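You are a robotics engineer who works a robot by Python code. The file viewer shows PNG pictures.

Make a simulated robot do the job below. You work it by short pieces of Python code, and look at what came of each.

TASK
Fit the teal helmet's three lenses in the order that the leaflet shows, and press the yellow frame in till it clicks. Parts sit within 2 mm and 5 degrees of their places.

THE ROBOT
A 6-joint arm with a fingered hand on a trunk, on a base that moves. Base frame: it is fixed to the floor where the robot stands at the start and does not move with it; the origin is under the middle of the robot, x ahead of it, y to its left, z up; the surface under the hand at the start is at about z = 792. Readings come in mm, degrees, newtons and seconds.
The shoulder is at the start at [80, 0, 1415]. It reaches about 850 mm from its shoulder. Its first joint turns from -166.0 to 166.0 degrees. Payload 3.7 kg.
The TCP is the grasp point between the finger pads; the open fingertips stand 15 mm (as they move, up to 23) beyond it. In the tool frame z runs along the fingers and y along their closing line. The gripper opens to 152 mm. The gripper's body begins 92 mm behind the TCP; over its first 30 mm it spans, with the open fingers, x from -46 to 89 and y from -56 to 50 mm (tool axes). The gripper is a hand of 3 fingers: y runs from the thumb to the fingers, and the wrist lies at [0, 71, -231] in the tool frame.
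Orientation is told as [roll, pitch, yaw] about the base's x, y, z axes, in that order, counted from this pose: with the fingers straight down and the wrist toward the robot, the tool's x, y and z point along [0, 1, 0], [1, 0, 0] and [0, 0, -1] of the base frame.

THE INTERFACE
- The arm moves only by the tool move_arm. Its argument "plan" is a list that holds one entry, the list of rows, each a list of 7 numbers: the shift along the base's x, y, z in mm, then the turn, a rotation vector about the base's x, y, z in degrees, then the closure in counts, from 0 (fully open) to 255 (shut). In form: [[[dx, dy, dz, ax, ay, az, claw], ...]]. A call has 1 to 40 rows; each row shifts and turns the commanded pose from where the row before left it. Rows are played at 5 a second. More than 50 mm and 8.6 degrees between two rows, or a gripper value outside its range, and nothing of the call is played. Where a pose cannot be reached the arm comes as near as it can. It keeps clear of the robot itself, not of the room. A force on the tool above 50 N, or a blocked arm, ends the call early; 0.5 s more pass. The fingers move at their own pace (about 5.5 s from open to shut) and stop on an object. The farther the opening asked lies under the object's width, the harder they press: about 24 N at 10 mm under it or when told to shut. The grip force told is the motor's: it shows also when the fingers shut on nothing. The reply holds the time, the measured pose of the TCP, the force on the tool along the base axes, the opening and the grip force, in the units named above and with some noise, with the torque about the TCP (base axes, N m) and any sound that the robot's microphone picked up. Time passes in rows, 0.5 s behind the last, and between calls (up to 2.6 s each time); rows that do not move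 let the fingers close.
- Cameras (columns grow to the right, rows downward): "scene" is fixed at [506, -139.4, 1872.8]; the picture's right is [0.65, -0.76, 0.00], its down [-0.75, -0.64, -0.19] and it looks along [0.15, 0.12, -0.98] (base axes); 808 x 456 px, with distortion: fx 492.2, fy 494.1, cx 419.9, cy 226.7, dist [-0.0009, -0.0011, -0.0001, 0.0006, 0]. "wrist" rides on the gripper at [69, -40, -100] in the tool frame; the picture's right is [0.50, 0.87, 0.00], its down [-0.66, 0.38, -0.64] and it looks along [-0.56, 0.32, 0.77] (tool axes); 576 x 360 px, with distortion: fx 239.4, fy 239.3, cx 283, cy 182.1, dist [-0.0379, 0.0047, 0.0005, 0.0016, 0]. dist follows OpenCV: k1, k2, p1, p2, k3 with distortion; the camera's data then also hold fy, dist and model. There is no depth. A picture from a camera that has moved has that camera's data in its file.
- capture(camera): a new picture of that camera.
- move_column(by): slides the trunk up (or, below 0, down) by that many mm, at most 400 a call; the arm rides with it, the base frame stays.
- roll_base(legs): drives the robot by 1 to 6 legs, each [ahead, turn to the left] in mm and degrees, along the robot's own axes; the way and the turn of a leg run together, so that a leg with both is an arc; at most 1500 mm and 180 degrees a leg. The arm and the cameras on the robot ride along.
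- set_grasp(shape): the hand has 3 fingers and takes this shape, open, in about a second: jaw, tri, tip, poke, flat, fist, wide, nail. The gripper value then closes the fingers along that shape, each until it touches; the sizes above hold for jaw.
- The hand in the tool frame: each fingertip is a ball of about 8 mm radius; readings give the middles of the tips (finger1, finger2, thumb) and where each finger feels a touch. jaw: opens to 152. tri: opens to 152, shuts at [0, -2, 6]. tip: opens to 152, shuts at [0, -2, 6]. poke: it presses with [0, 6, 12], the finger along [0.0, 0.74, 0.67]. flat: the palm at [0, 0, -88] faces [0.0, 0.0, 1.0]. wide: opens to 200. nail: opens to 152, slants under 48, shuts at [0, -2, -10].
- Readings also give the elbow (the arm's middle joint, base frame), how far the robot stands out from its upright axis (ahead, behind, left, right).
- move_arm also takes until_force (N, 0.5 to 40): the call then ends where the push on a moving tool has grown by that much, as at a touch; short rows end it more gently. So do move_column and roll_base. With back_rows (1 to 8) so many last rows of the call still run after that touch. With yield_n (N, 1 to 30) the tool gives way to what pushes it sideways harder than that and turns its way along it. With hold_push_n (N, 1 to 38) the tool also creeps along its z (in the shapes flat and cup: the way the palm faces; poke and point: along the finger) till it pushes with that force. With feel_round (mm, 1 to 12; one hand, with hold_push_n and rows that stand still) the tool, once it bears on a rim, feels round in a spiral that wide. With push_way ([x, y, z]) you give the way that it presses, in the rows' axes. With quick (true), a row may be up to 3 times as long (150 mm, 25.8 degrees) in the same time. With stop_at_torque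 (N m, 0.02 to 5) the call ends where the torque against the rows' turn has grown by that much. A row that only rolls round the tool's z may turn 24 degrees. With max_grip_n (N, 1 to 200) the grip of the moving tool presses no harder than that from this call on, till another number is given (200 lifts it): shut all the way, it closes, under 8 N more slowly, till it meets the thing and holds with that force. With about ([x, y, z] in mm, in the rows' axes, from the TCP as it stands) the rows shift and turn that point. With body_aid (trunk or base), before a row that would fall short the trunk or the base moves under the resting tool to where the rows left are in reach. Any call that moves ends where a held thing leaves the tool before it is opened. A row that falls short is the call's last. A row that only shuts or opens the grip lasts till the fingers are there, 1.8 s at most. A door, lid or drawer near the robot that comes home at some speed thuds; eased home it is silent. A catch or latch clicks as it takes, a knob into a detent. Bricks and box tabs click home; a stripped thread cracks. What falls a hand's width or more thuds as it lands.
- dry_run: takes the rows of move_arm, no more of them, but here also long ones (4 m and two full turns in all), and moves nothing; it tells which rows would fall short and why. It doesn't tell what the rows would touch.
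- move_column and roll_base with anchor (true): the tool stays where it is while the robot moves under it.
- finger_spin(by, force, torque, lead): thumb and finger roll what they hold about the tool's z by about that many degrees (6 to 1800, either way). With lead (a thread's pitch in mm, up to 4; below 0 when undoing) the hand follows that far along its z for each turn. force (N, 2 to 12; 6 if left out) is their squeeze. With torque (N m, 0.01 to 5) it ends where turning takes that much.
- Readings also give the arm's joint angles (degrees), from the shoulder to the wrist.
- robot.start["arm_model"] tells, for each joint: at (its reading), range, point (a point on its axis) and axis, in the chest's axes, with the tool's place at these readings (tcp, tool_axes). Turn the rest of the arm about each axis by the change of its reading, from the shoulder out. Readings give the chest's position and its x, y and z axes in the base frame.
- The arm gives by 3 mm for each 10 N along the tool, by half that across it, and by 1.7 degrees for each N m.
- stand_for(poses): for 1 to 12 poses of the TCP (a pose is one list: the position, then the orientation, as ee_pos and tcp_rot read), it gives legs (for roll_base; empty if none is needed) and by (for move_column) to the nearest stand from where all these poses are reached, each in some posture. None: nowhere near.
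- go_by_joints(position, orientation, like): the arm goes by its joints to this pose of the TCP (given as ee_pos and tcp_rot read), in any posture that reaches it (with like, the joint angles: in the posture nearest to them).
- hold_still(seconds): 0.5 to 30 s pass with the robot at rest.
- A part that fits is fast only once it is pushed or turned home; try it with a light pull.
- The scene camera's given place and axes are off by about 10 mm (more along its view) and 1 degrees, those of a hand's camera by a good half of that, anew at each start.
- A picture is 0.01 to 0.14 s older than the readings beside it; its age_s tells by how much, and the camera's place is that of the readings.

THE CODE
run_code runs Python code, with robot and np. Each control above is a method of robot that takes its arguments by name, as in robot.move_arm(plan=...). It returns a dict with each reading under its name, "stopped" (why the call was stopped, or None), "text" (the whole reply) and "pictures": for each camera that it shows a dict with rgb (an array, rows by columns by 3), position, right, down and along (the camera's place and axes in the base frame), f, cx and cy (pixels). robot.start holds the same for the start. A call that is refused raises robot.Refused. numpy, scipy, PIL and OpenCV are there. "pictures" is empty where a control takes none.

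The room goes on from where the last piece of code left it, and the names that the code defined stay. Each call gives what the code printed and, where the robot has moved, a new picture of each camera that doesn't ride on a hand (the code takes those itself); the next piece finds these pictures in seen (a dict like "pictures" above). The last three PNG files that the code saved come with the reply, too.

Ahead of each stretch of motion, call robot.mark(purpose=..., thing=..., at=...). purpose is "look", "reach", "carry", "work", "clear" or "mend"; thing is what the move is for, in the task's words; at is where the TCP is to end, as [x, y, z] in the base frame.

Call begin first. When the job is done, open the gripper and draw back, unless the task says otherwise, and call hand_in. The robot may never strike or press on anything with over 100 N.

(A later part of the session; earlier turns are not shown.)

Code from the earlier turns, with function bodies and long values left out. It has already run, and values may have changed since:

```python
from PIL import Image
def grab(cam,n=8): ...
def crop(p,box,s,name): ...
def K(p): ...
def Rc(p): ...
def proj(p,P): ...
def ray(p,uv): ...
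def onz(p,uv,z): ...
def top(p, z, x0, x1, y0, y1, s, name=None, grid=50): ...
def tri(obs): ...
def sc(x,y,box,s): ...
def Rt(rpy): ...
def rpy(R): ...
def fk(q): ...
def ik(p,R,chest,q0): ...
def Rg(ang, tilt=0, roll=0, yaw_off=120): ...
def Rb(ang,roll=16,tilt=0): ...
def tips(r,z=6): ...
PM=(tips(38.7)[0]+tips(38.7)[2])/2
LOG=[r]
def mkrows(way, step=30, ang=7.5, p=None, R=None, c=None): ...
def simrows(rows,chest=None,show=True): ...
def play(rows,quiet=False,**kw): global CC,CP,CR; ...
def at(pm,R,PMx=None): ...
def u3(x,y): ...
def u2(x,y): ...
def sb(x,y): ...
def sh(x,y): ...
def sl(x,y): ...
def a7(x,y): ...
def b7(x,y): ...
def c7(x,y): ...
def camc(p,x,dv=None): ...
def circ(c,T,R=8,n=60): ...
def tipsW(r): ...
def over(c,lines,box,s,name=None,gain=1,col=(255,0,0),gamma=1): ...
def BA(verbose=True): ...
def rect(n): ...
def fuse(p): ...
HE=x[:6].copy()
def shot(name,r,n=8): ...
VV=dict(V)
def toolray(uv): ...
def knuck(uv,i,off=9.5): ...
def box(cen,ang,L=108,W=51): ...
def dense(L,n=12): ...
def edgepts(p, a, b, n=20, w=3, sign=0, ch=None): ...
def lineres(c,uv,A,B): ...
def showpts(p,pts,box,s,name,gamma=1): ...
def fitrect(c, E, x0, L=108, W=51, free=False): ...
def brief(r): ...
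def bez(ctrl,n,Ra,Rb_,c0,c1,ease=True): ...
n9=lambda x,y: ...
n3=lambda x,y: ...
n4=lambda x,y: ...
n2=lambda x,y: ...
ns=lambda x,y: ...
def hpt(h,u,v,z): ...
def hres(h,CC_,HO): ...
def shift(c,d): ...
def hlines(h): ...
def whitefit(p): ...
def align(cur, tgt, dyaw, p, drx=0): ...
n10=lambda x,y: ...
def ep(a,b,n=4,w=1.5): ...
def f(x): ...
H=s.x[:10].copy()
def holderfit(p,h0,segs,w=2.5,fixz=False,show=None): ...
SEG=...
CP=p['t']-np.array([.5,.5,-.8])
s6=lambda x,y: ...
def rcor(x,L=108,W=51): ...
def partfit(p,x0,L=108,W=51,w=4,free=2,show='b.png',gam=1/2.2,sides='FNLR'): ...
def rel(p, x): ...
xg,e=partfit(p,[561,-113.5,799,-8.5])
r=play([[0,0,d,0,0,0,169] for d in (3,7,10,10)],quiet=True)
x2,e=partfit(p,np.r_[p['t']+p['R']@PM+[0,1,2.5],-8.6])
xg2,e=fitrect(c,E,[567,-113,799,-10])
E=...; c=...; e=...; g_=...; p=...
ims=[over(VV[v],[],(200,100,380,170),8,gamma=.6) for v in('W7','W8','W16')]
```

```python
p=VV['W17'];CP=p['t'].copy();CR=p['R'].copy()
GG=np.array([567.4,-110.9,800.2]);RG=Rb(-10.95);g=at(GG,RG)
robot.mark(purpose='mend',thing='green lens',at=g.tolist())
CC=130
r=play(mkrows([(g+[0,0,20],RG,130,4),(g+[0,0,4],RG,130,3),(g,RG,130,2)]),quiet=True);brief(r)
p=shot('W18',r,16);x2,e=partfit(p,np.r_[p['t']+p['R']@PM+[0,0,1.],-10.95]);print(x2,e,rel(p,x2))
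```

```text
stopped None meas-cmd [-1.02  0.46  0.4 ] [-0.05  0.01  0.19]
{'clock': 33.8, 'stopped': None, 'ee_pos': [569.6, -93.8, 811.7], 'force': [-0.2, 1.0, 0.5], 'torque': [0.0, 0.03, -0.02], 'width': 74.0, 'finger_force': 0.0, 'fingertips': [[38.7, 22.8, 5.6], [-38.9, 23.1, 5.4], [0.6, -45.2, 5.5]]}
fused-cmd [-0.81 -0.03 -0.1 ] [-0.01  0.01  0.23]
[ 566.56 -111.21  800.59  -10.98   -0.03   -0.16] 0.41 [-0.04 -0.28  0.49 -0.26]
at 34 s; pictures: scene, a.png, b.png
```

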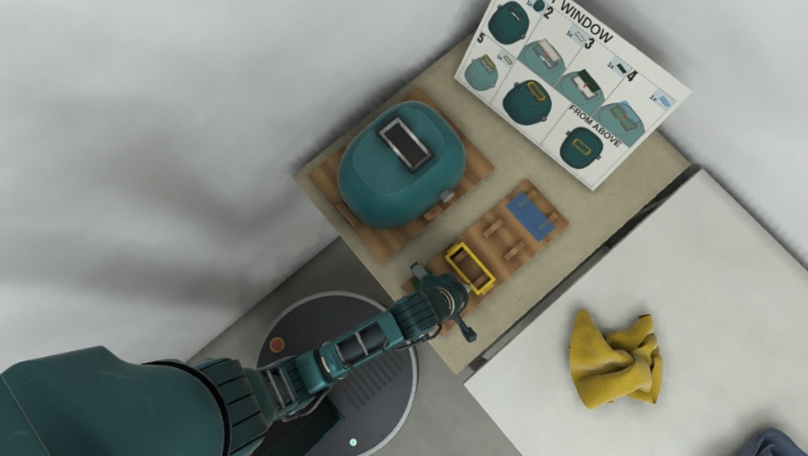

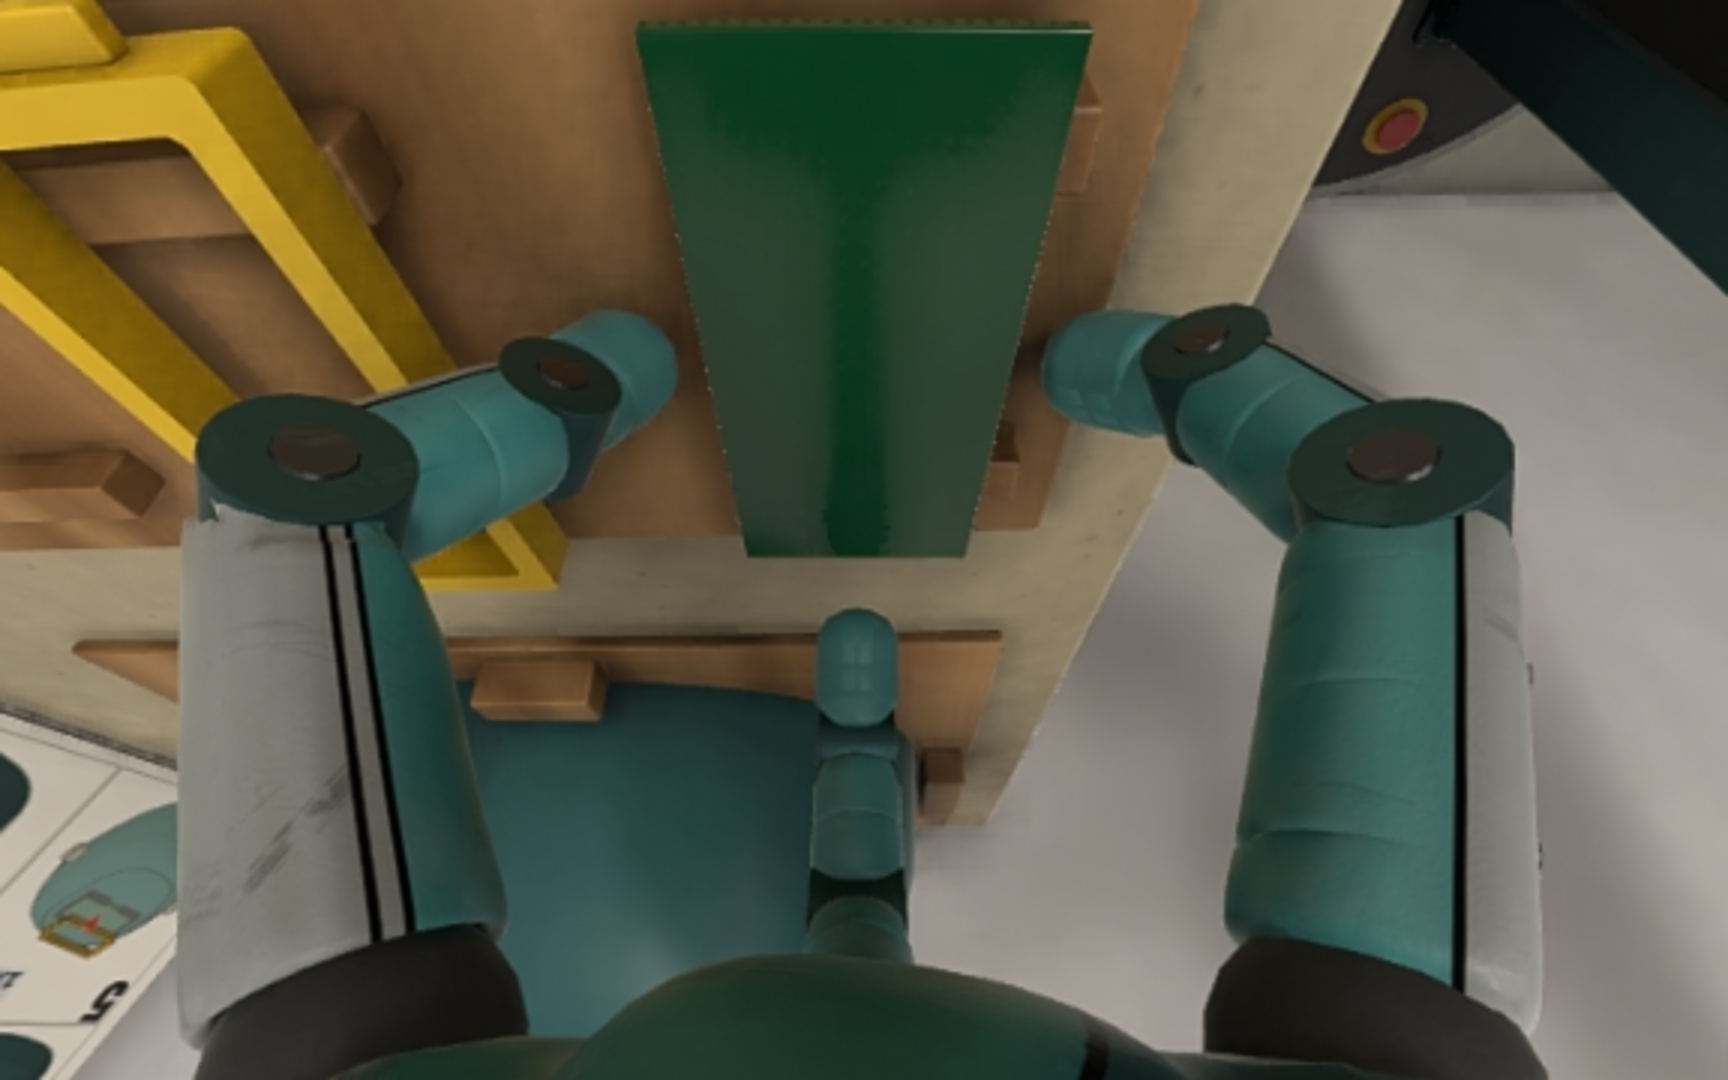

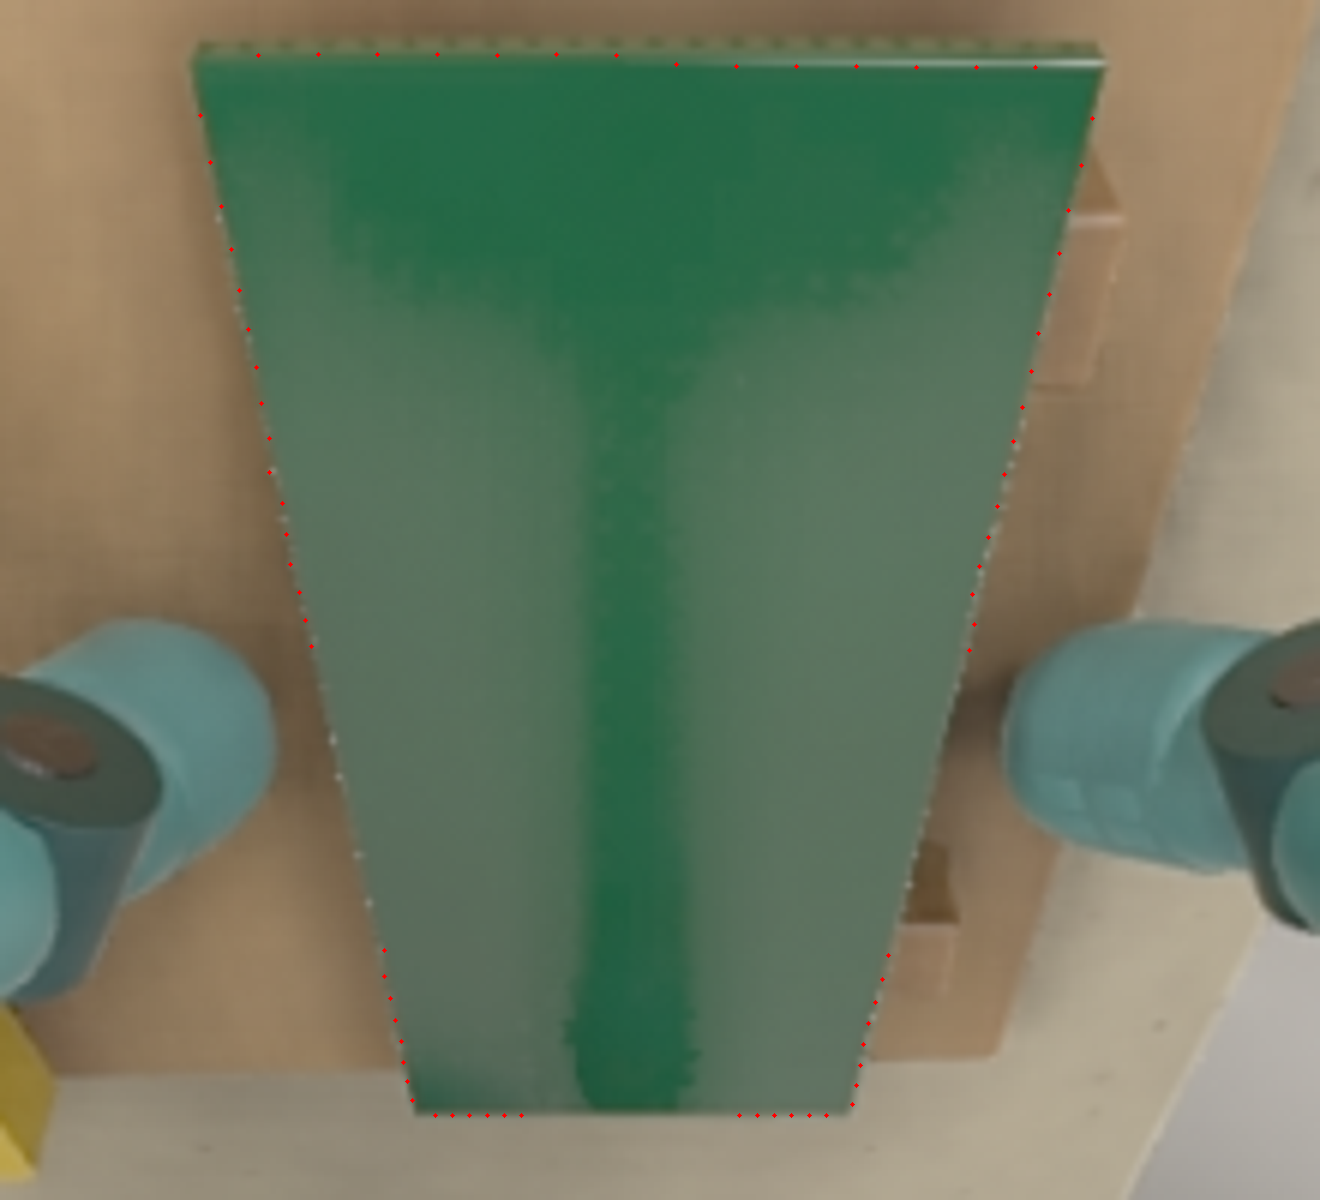

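```python
robot.mark(purpose='mend',thing='green lens',at=CP.tolist())
r=play([[0,0,0,0,0,0,178]]*3,quiet=True,max_grip_n=5);brief(r)
for i in range(2):
    r=robot.hold_still(seconds=0.5);LOG.append(r);brief(r)
p=shot('W19',r,16);x2,e=partfit(p,np.r_[p['t']+p['R']@PM+[0,1,2.],-10.95]);print(x2,e,rel(p,x2))
```

```text
stopped None meas-cmd [-1.02  0.46  0.4 ] [ 0.03 -0.05  0.17]
{'clock': 34.9, 'stopped': None, 'ee_pos': [569.6, -93.8, 811.7], 'force': [0.2, 0.0, -0.3], 'mean force': [-0.19, 0.12, 0.2], 'torque': [-0.01, 0.02, 0.0], 'width': 54.6, 'finger_force': 4.5, 'fingertips': [[31.8, 18.1, 6.1], [-25.9, 15.0, 5.0], [-0.4, -35.5, 6.1]], 'touch': [[29.0, 13.5, 6.4], None, [2.2, -31.4, 6.1]]}
{'clock': 35.5, 'stopped': None, 'ee_pos': [569.6, -93.8, 811.8], 'force': [1.5, -0.2, 0.6], 'mean force': [0.0, -0.15, 0.02], 'torque': [0.0, 0.03, 0.0], 'width': 54.4, 'finger_force': 5.5, 'fingertips': [[31.8, 18.1, 6.1], [-25.9, 15.0, 5.0], [-0.4, -35.5, 6.1]], 'touch': [[29.4, 13.6, 6.2], None, [3.3, -31.0, 6.6]]}
{'clock': 36.0, 'stopped': None, 'ee_pos': [569.7, -93.8, 811.8], 'force': [-1.1, 0.3, 0.2], 'mean force': [0.15, -0.17, -0.32], 'torque': [0.02, -0.01, -0.03], 'width': 54.4, 'finger_force': 5.0, 'fingertips': [[31.8, 18.1, 6.1], [-25.9, 15.0, 5.0], [-0.4, -35.5, 6.1]], 'touch': [[29.5, 13.8, 6.1], None, [2.8, -30.8, 5.6]]}
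fused-cmd [-0.72 -0.01  0.04] [ 0.02 -0.03  0.22]
[ 566.47 -110.24  802.    -10.56    0.01    0.54] 0.41 [-0.4   0.61  1.78  0.17]
at 36 s; pictures: scene, a.png, b.png
```

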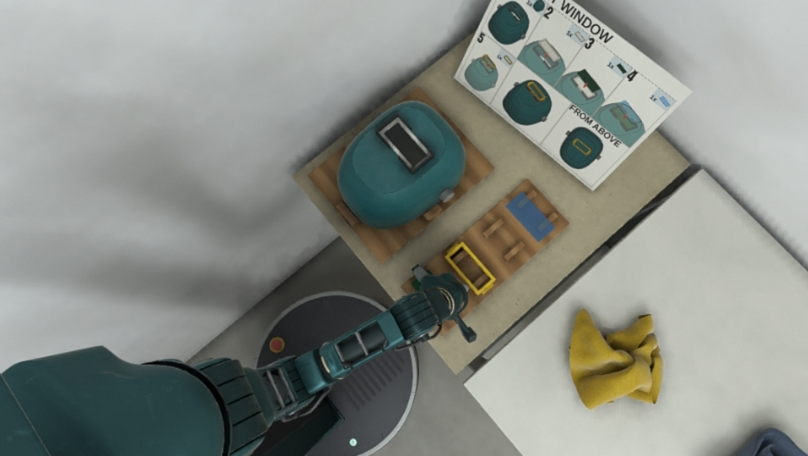

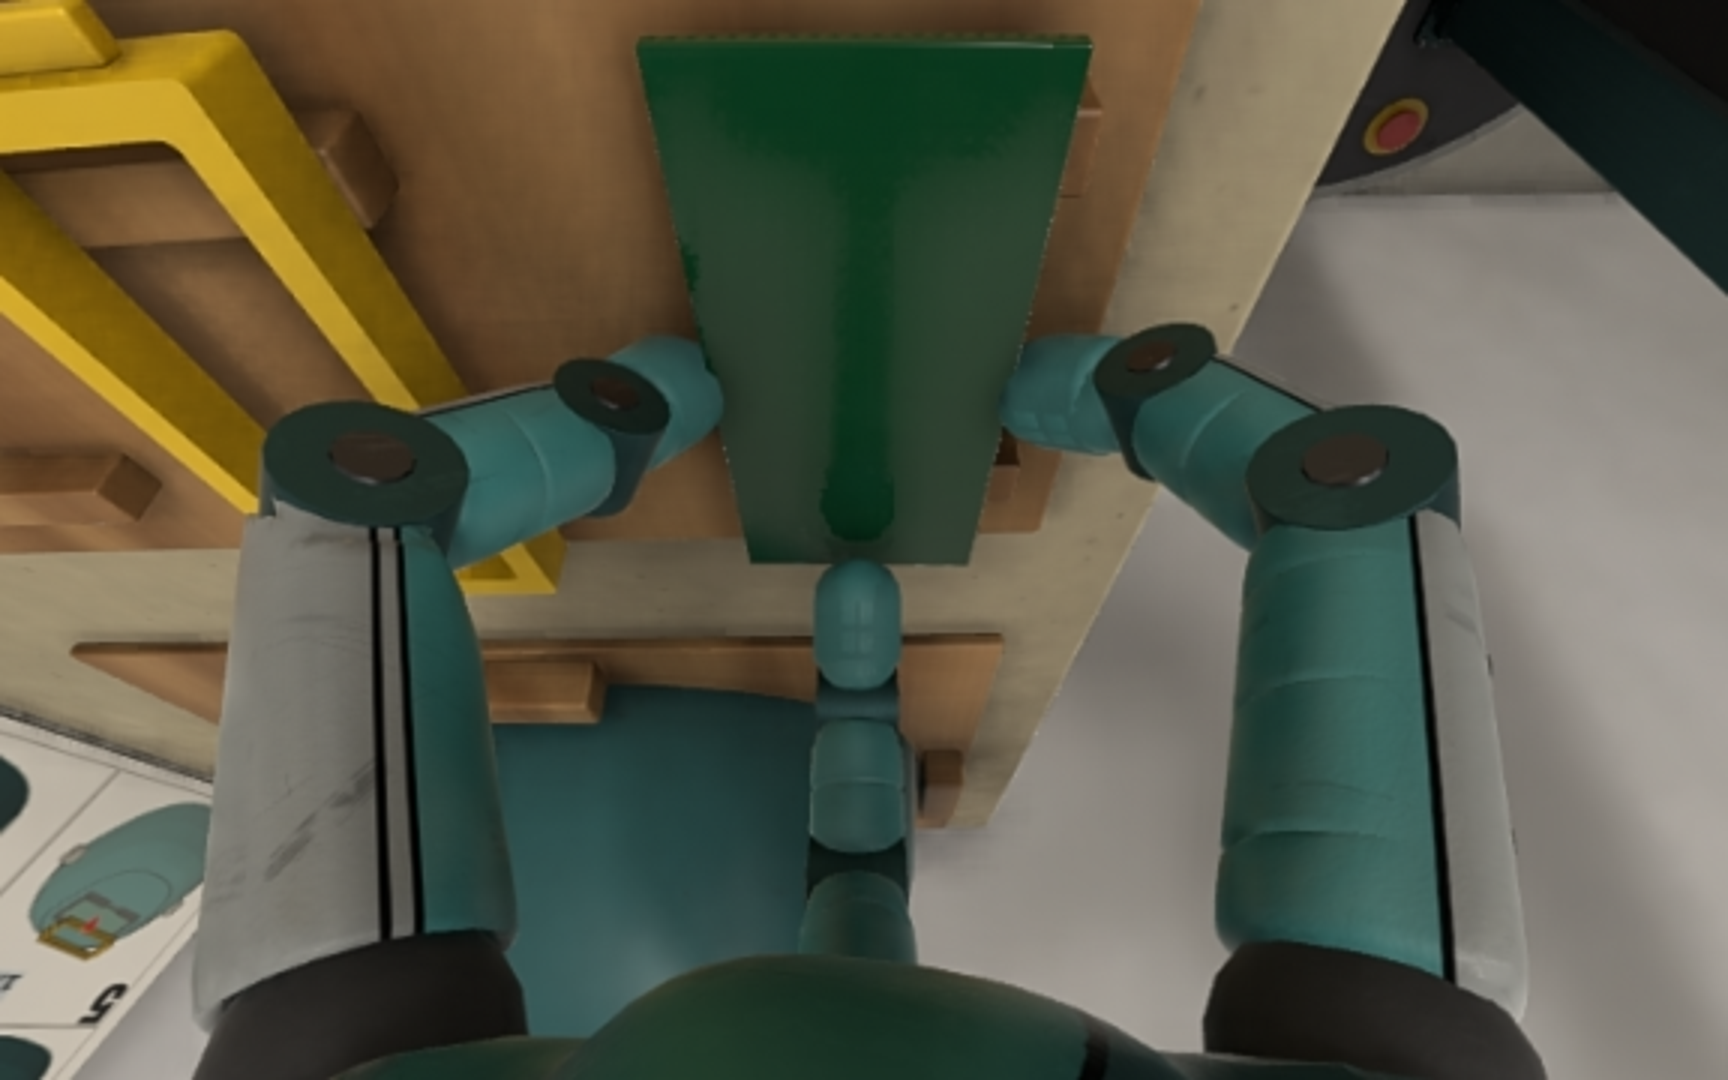

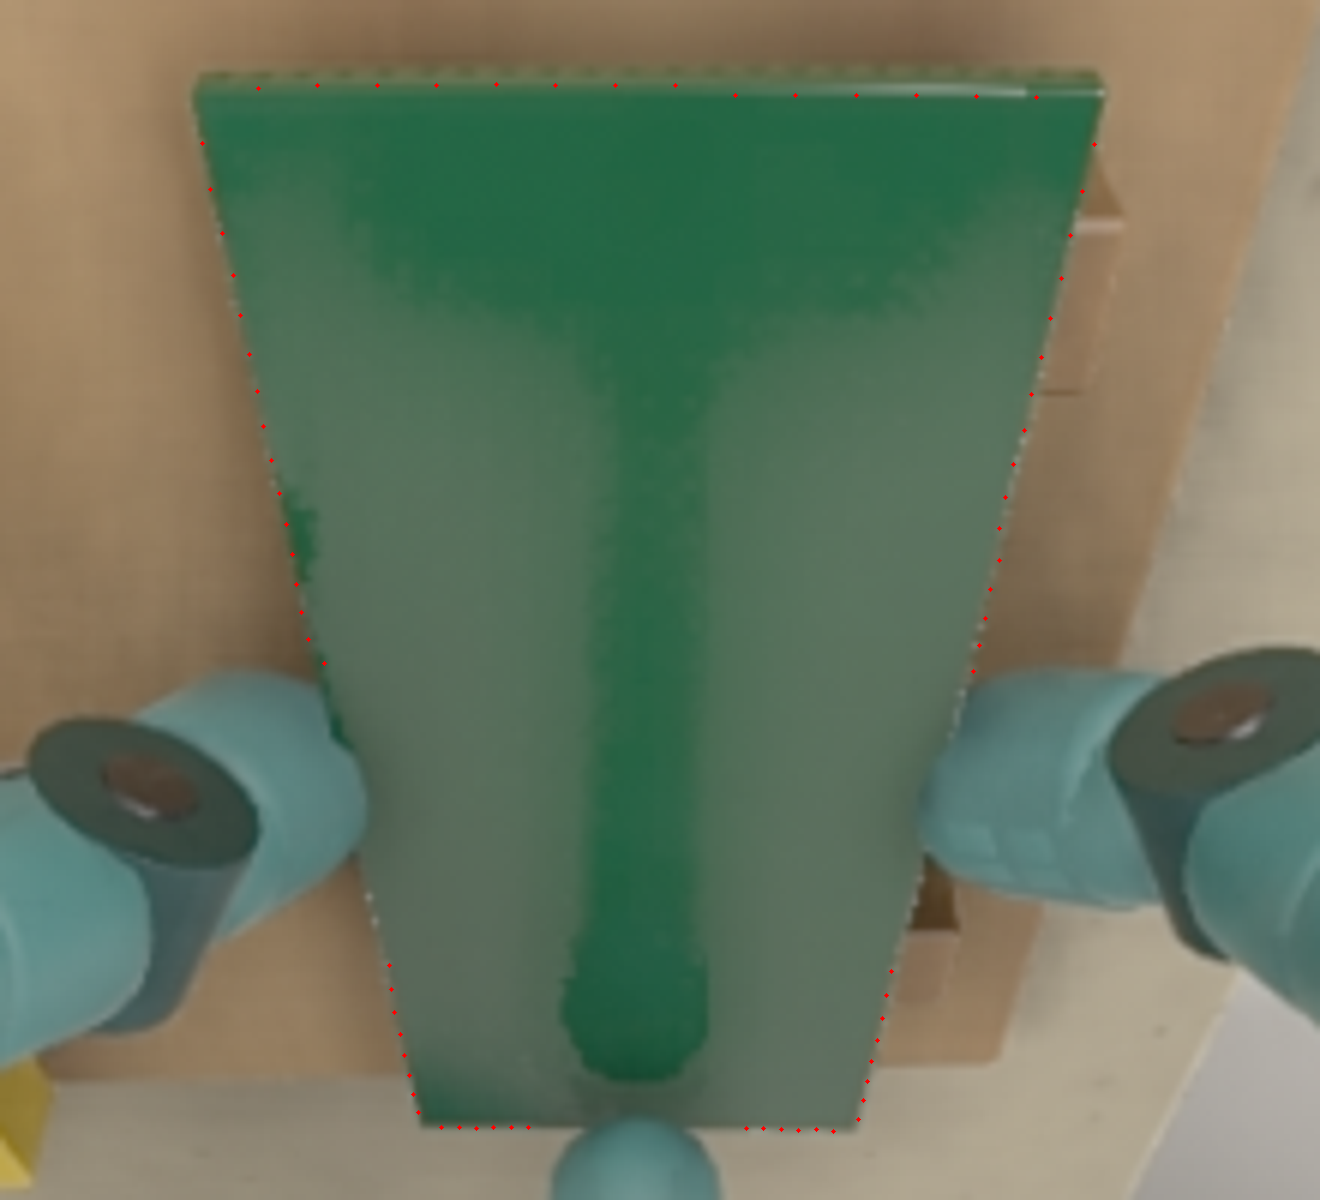

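```python
robot.mark(purpose='carry',thing='green lens',at=(CP+[0,0,26]).tolist())
r=play([[0,0,d,0,0,0,178] for d in (2,4,6,7,7)],quiet=True);brief(r)
p=shot('W20',r,16);x2,e=partfit(p,np.r_[p['t']+p['R']@PM+[0,.6,1.8],-10.6],show=None);print(x2,e,rel(p,x2))
```

```text
stopped None meas-cmd [ 0.38 -0.14 -0.3 ] [-0.04 -0.13  0.17]
{'clock': 37.2, 'stopped': None, 'ee_pos': [571.0, -94.4, 837.0], 'force': [-0.1, 0.3, -0.8], 'torque': [0.0, 0.02, 0.0], 'width': 54.4, 'finger_force': 5.0, 'fingertips': [[31.8, 18.1, 6.1], [-25.9, 15.0, 5.0], [-0.4, -35.5, 6.1]], 'touch': [[28.8, 12.9, 5.9], None, [2.8, -30.5, 6.3]]}
fused-cmd [ 0.1   0.18 -0.19] [-0.07 -0.07  0.17]
[ 567.61 -106.92  827.72  -10.59    0.11   -1.68] 0.39 [-0.66  3.77  1.69  0.19]
at 37 s; pictures: scene, a.png
```

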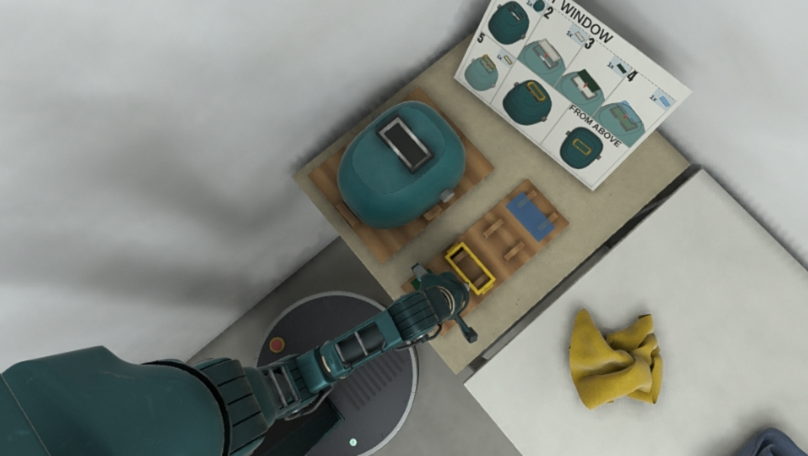

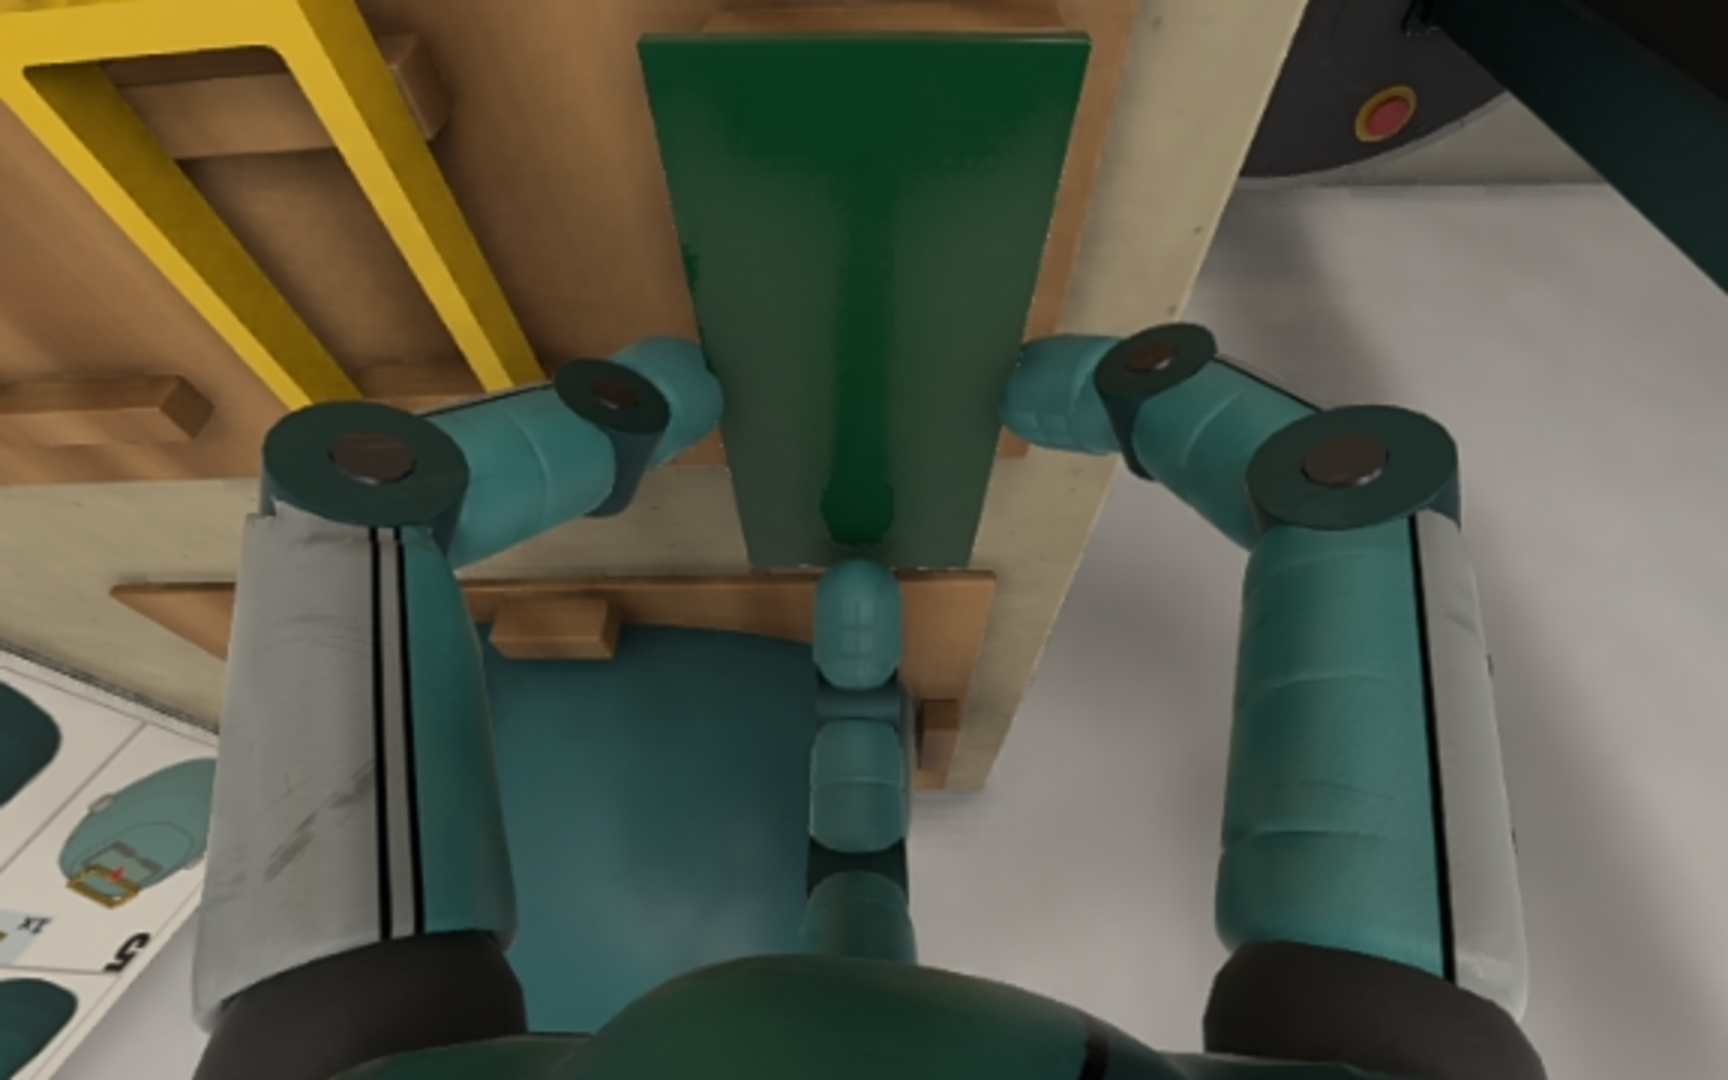

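```python
HC=np.array([750.4,131.1]);HY=-8.58
def pocket_pose(rl,ztop):
    a=np.radians(HY);u=np.array([np.cos(a),np.sin(a),0]);v=np.array([-np.sin(a),np.cos(a),0])
    R=Rb(HY-rl[3]+.15);return at(np.r_[HC,ztop]-rl[0]*u-rl[1]*v-[0,0,rl[2]],R),R
h,RP=pocket_pose([-.4,.6,1.8,.17],943.5)
rows=mkrows(bez([CP,CP+[15,0,150],h+[-40,-130,55],h+[0,0,14]],17,CR,RP,178,178)+[(h,RP,178,3)]);simrows(rows)
```

```text
[572. -94. 847.] [-14.  -8. 140.] 178 [  13.   -6.  126.    0.  -85. -155.] 0.0
[574. -93. 862.] [-14.  -8. 140.] 178 [  13.   -5.  128.   -0.  -88. -155.] 0.0
[579. -91. 879.] [-14.  -8. 140.] 178 [  12.   -3.  130.   -0.  -93. -154.] 0.0
[586. -86. 900.] [-14.  -8. 140.] 178 [  10.   -0.  132.   -1.  -97. -153.] 0.0
[596. -78. 921.] [-14.  -8. 141.] 178 [   8.    4.  133.   -3. -102. -152.] 0.0
[611. -65. 941.] [-14.  -8. 141.] 178 [   5.    8.  133.   -4. -107. -150.] 0.0
[628. -49. 958.] [-14.  -8. 141.] 178 [   1.   12.  132.   -7. -110. -148.] 0.0
[647. -28. 971.] [-14.  -8. 141.] 178 [  -4.   16.  130.   -9. -112. -146.] 0.0
[667.  -5. 980.] [-14.  -8. 141.] 178 [  -8.   19.  127.  -12. -113. -143.] 0.0
[686.  19. 984.] [-14.  -8. 141.] 178 [ -12.   22.  123.  -14. -112. -141.] 0.0
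[703.  43. 985.] [-14.  -8. 142.] 178 [ -16.   25.  118.  -16. -111. -138.] 0.0
[717.  67. 984.] [-14.  -8. 142.] 178 [ -19.   27.  114.  -17. -109. -135.] 0.0
[729.  89. 981.] [-14.  -8. 142.] 178 [ -22.   29.  109.  -19. -107. -133.] 0.0
[739. 108. 977.] [-14.  -8. 142.] 178 [ -24.   30.  106.  -20. -105. -131.] 0.0
[745. 125. 973.] [-14.  -8. 142.] 178 [ -26.   31.  102.  -20. -104. -129.] 0.0
[750. 138. 970.] [-14.  -8. 142.] 178 [ -27.   32.  100.  -21. -102. -127.] 0.0
[753. 147. 967.] [-14.  -8. 142.] 178 [ -28.   33.   98.  -21. -101. -126.] 0.0
[753. 147. 962.] [-14.  -8. 142.] 178 [ -28.   32.   97.  -21. -101. -125.] 0.0
[753. 147. 957.] [-14.  -8. 142.] 178 [ -28.   32.   97.  -21. -100. -125.] 0.0
[753. 147. 953.] [-14.  -8. 142.] 178 [ -28.   31.   97.  -21.  -99. -125.] 0.0
at 37 s; pictures: none, as the robot has not moved
```

```python
robot.mark(purpose='carry',thing='green lens',at=h.tolist())
r=play(rows,quiet=True);brief(r)
p=shot('W21',r,24);x2,e=partfit(p,np.r_[p['t']+p['R']@PM+[-.3,.6,1.8],HY],w=2.5);print(x2,e,rel(p,x2))
hh,e=holderfit(p,np.r_[HC,HY,935.5,H[4:]],SEG,show='c.png');print(hh[:4],e)
```

```text
stopped None meas-cmd [-0.04 -0.2  -0.6 ] [0.07 0.17 0.14]
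{'clock': 41.6, 'stopped': None, 'ee_pos': [753.2, 147.0, 952.2], 'force': [-0.1, 0.9, -0.3], 'torque': [-0.01, -0.01, 0.0], 'width': 54.5, 'finger_force': 4.8, 'fingertips': [[32.2, 18.5, 6.0], [-25.9, 15.0, 5.0], [-0.4, -35.5, 6.1]], 'touch': [[30.0, 12.3, 6.6], None, [3.0, -29.8, 6.3]]}
fused-cmd [-0.51  0.08 -0.46] [0.05 0.12 0.05]
[749.35 131.07 943.64  -8.04   0.29  -0.33] 0.31 [-0.9   0.42  2.41  0.51]
[749.98 130.86  -8.49 934.64] 0.08
at 42 s; pictures: scene, a.png, b.png, c.png
```

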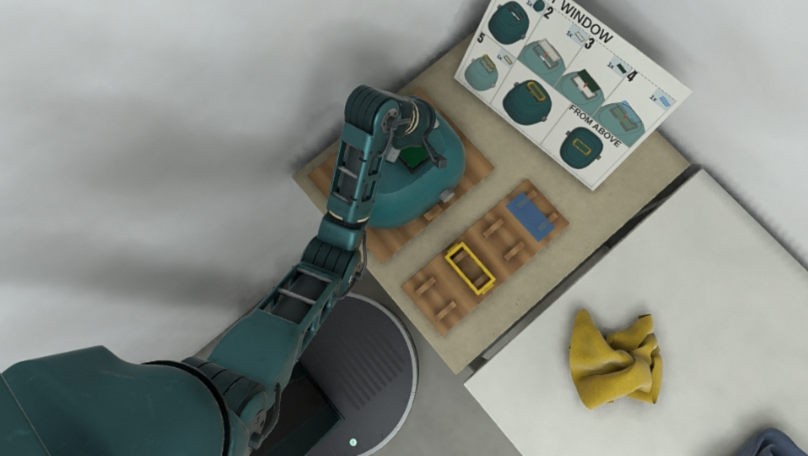

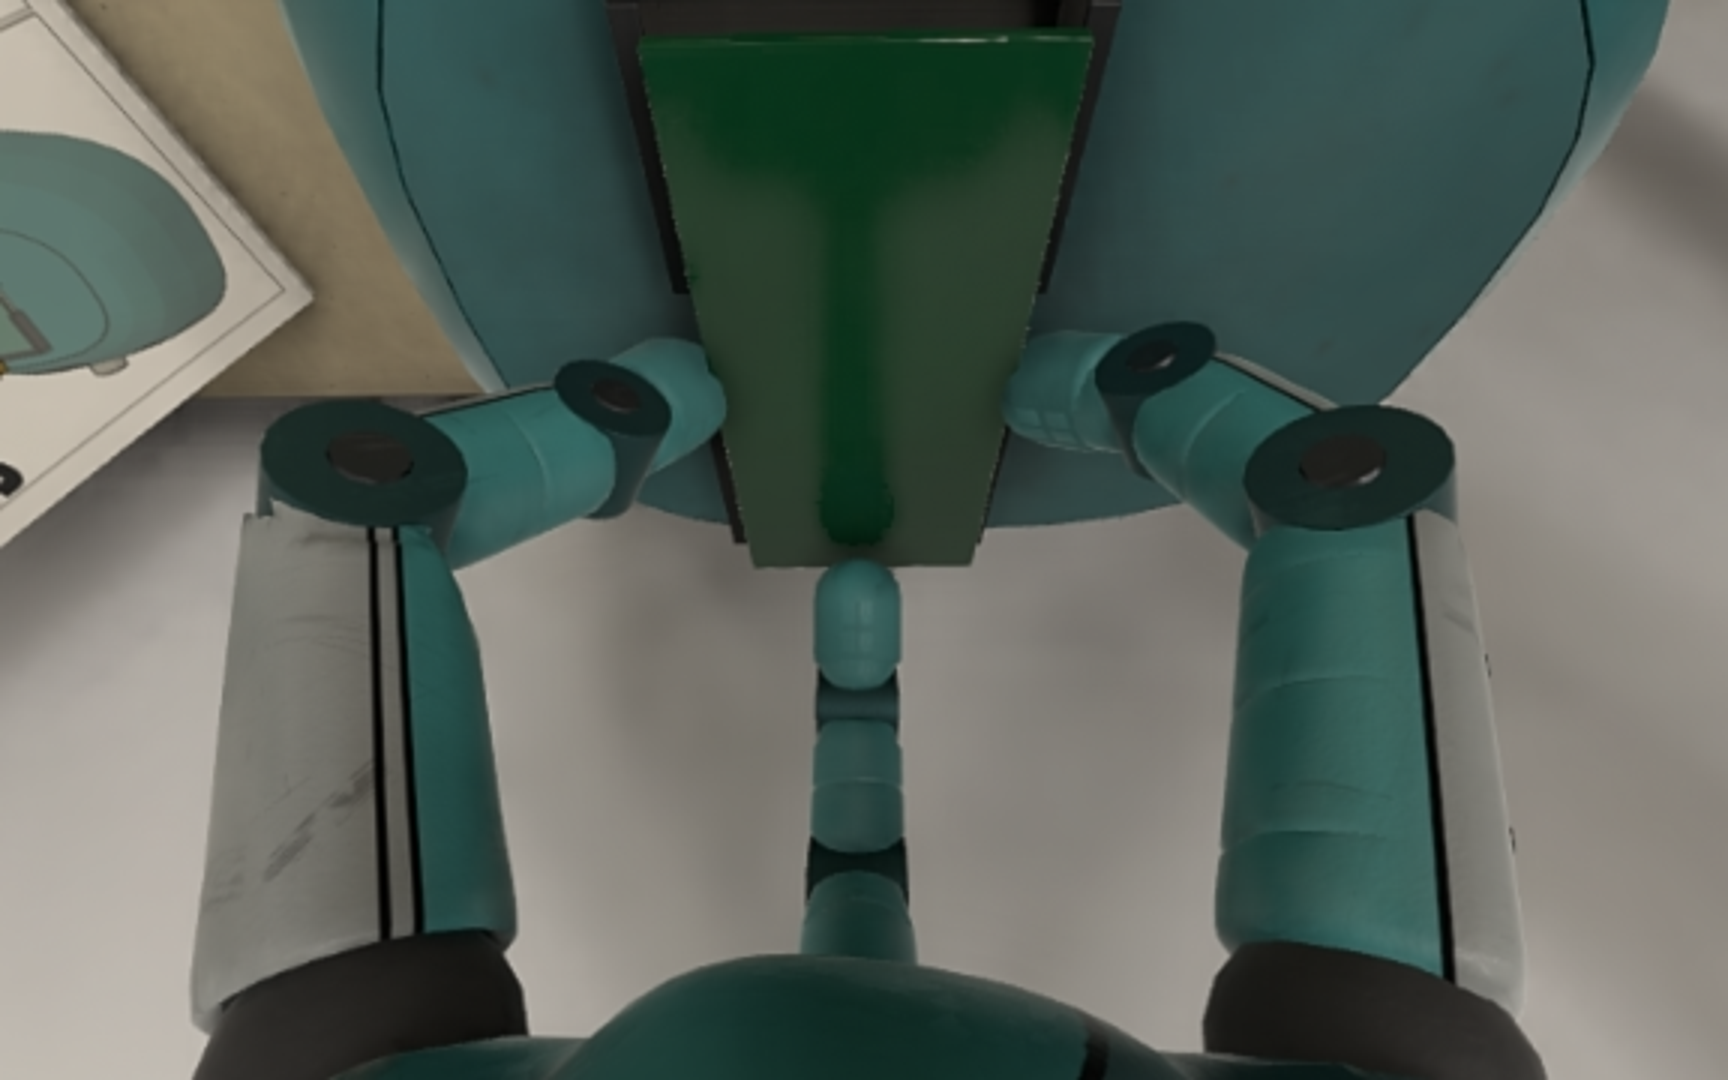

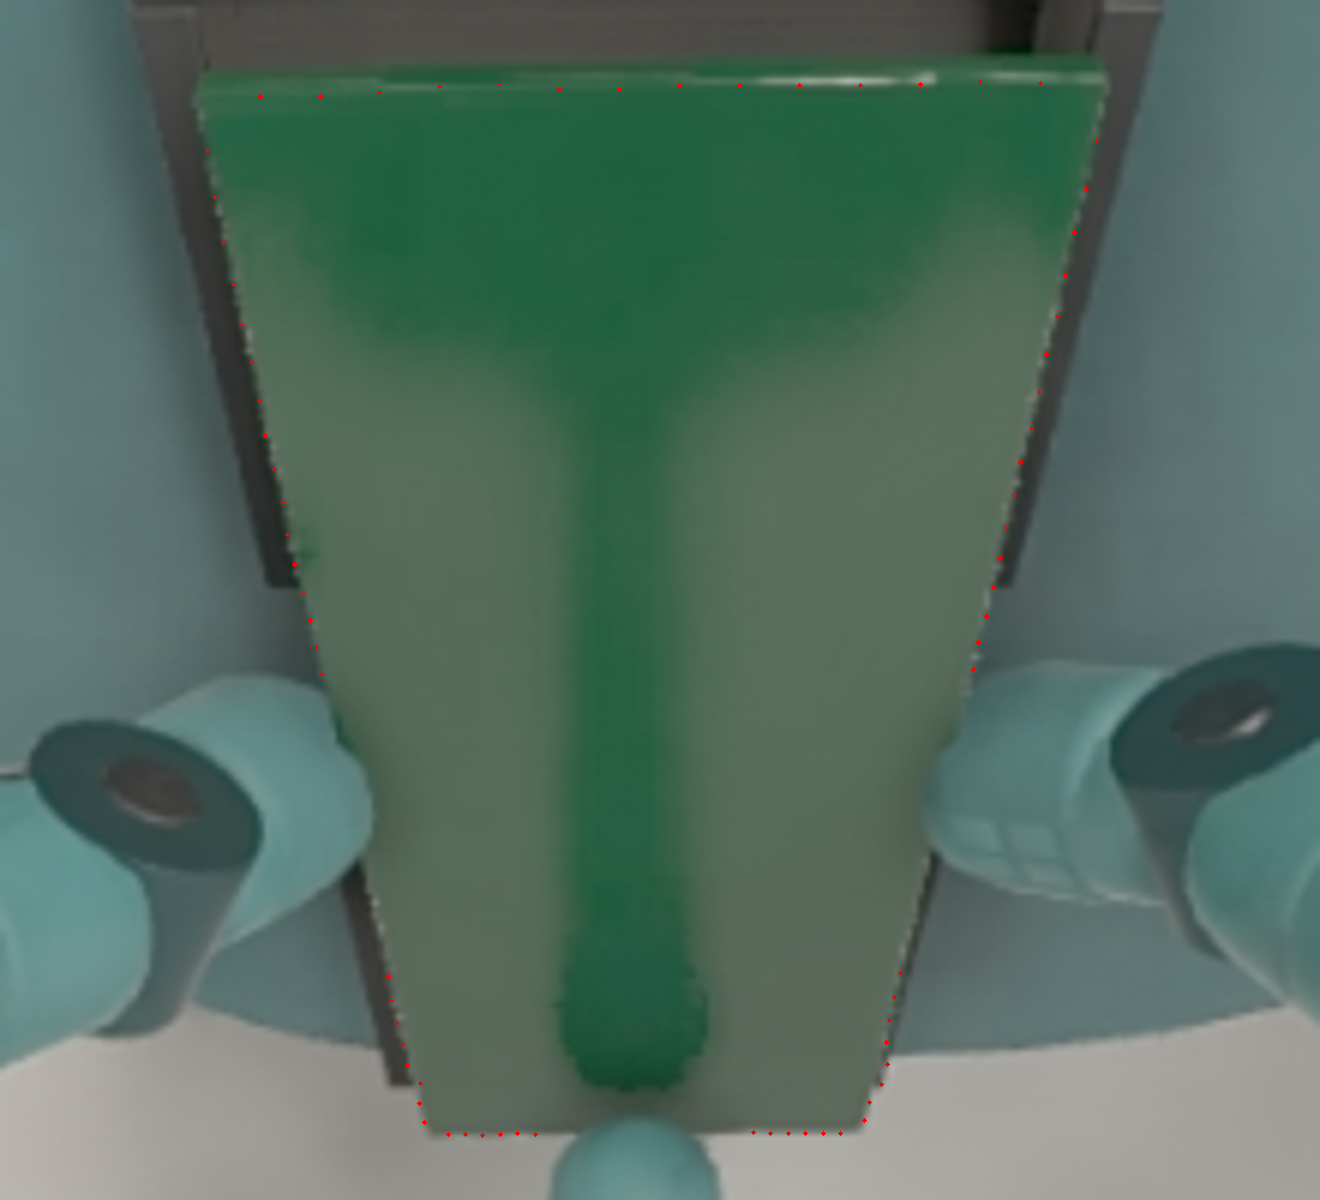

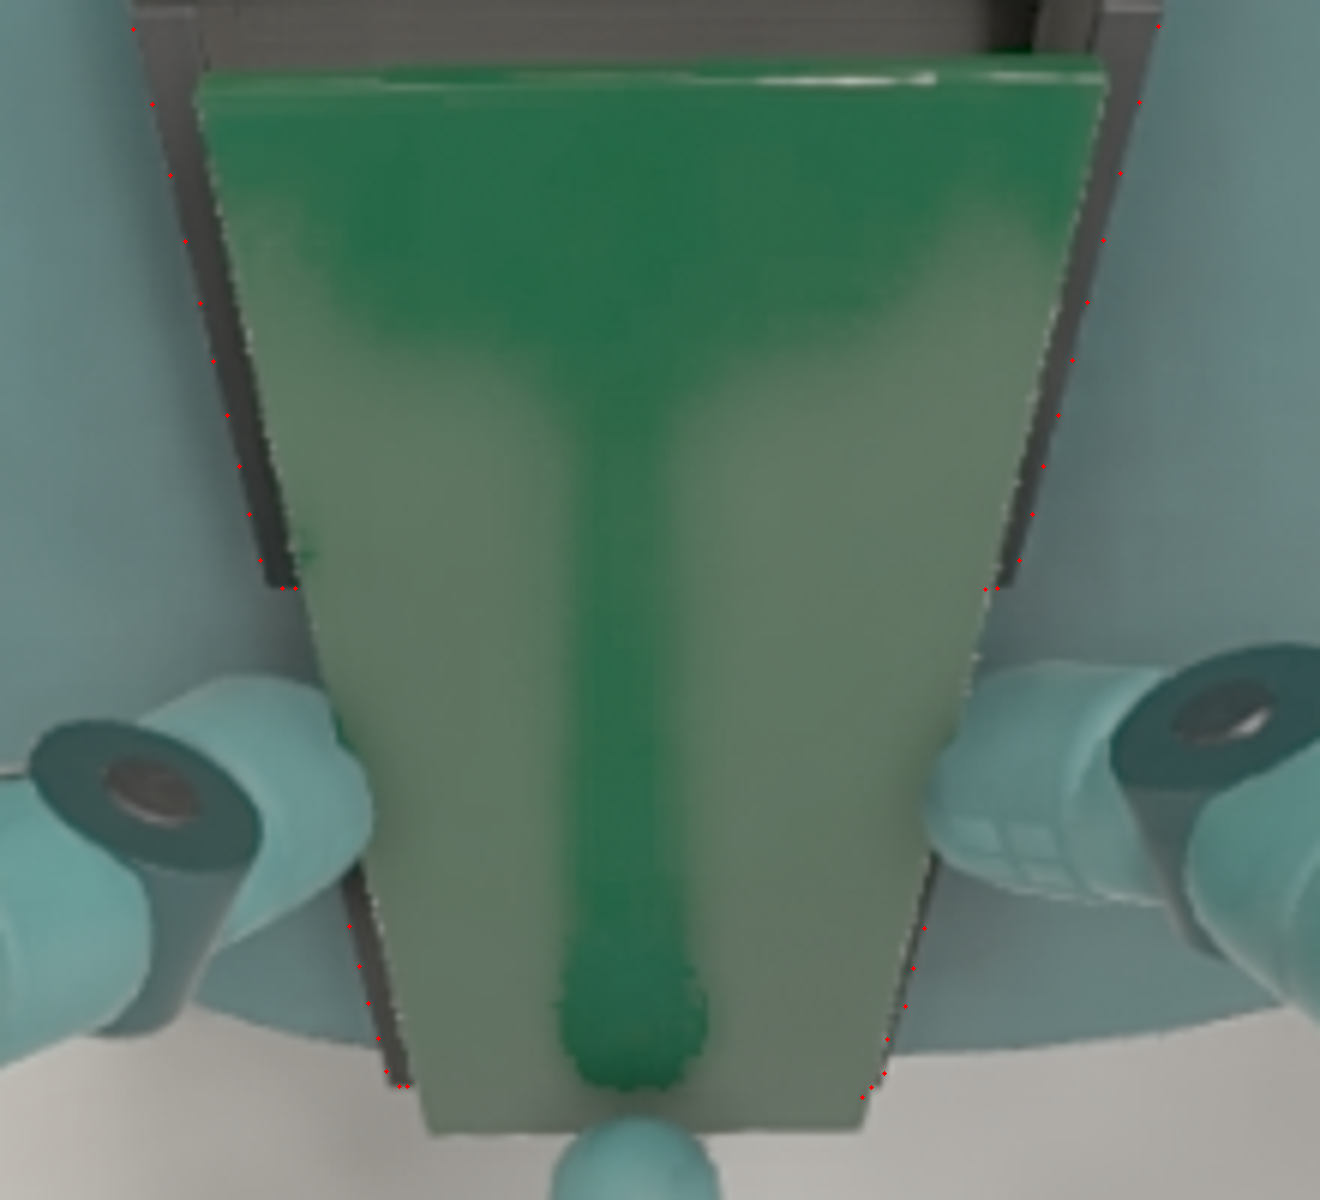

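```python
P2,R2=align(x2[:3],[hh[0]-.05,hh[1]-.45,x2[2]-2.5],hh[2]-x2[3],p)
rows=mkrows([(P2,R2,178,2),(P2+[0,0,-7.2],R2,178,6)])
robot.mark(purpose='carry',thing='green lens',at=(P2+[0,0,-7.2]).tolist())
r=play(rows,quiet=True,until_force=2.5);brief(r)
p=shot('W22',r,24);x3,e=partfit(p,np.r_[p['t']+p['R']@PM+[-.8,.5,2.4],HY],w=2,show=None);print(x3,e,rel(p,x3))
hh,e=holderfit(p,np.r_[HC,HY,935.5,H[4:]],SEG[:4]+SEG[6:],show='c.png');print(hh[:4],e)
```

```text
stopped None meas-cmd [ 0.35  0.58 -0.1 ] [ 0.15  0.11 -0.02]
{'clock': 43.7, 'stopped': None, 'ee_pos': [754.3, 147.1, 943.0], 'force': [-0.3, 0.5, -0.7], 'torque': [-0.03, 0.02, -0.01], 'width': 54.5, 'finger_force': 4.8, 'fingertips': [[32.2, 18.5, 6.0], [-25.9, 15.0, 5.0], [-0.4, -35.5, 6.1]], 'touch': [[28.4, 12.6, 5.5], None, [3.5, -30.2, 6.3]]}
fused-cmd [ 0.35  0.49 -0.04] [ 0.12  0.09 -0.04]
[750.75 131.61 934.1   -8.63   0.52  -1.19] 0.26 [-1.04  1.17  2.17  0.47]
[750.67 131.03  -8.55 935.1 ] 0.14
at 44 s; pictures: scene, a.png, c.png
```

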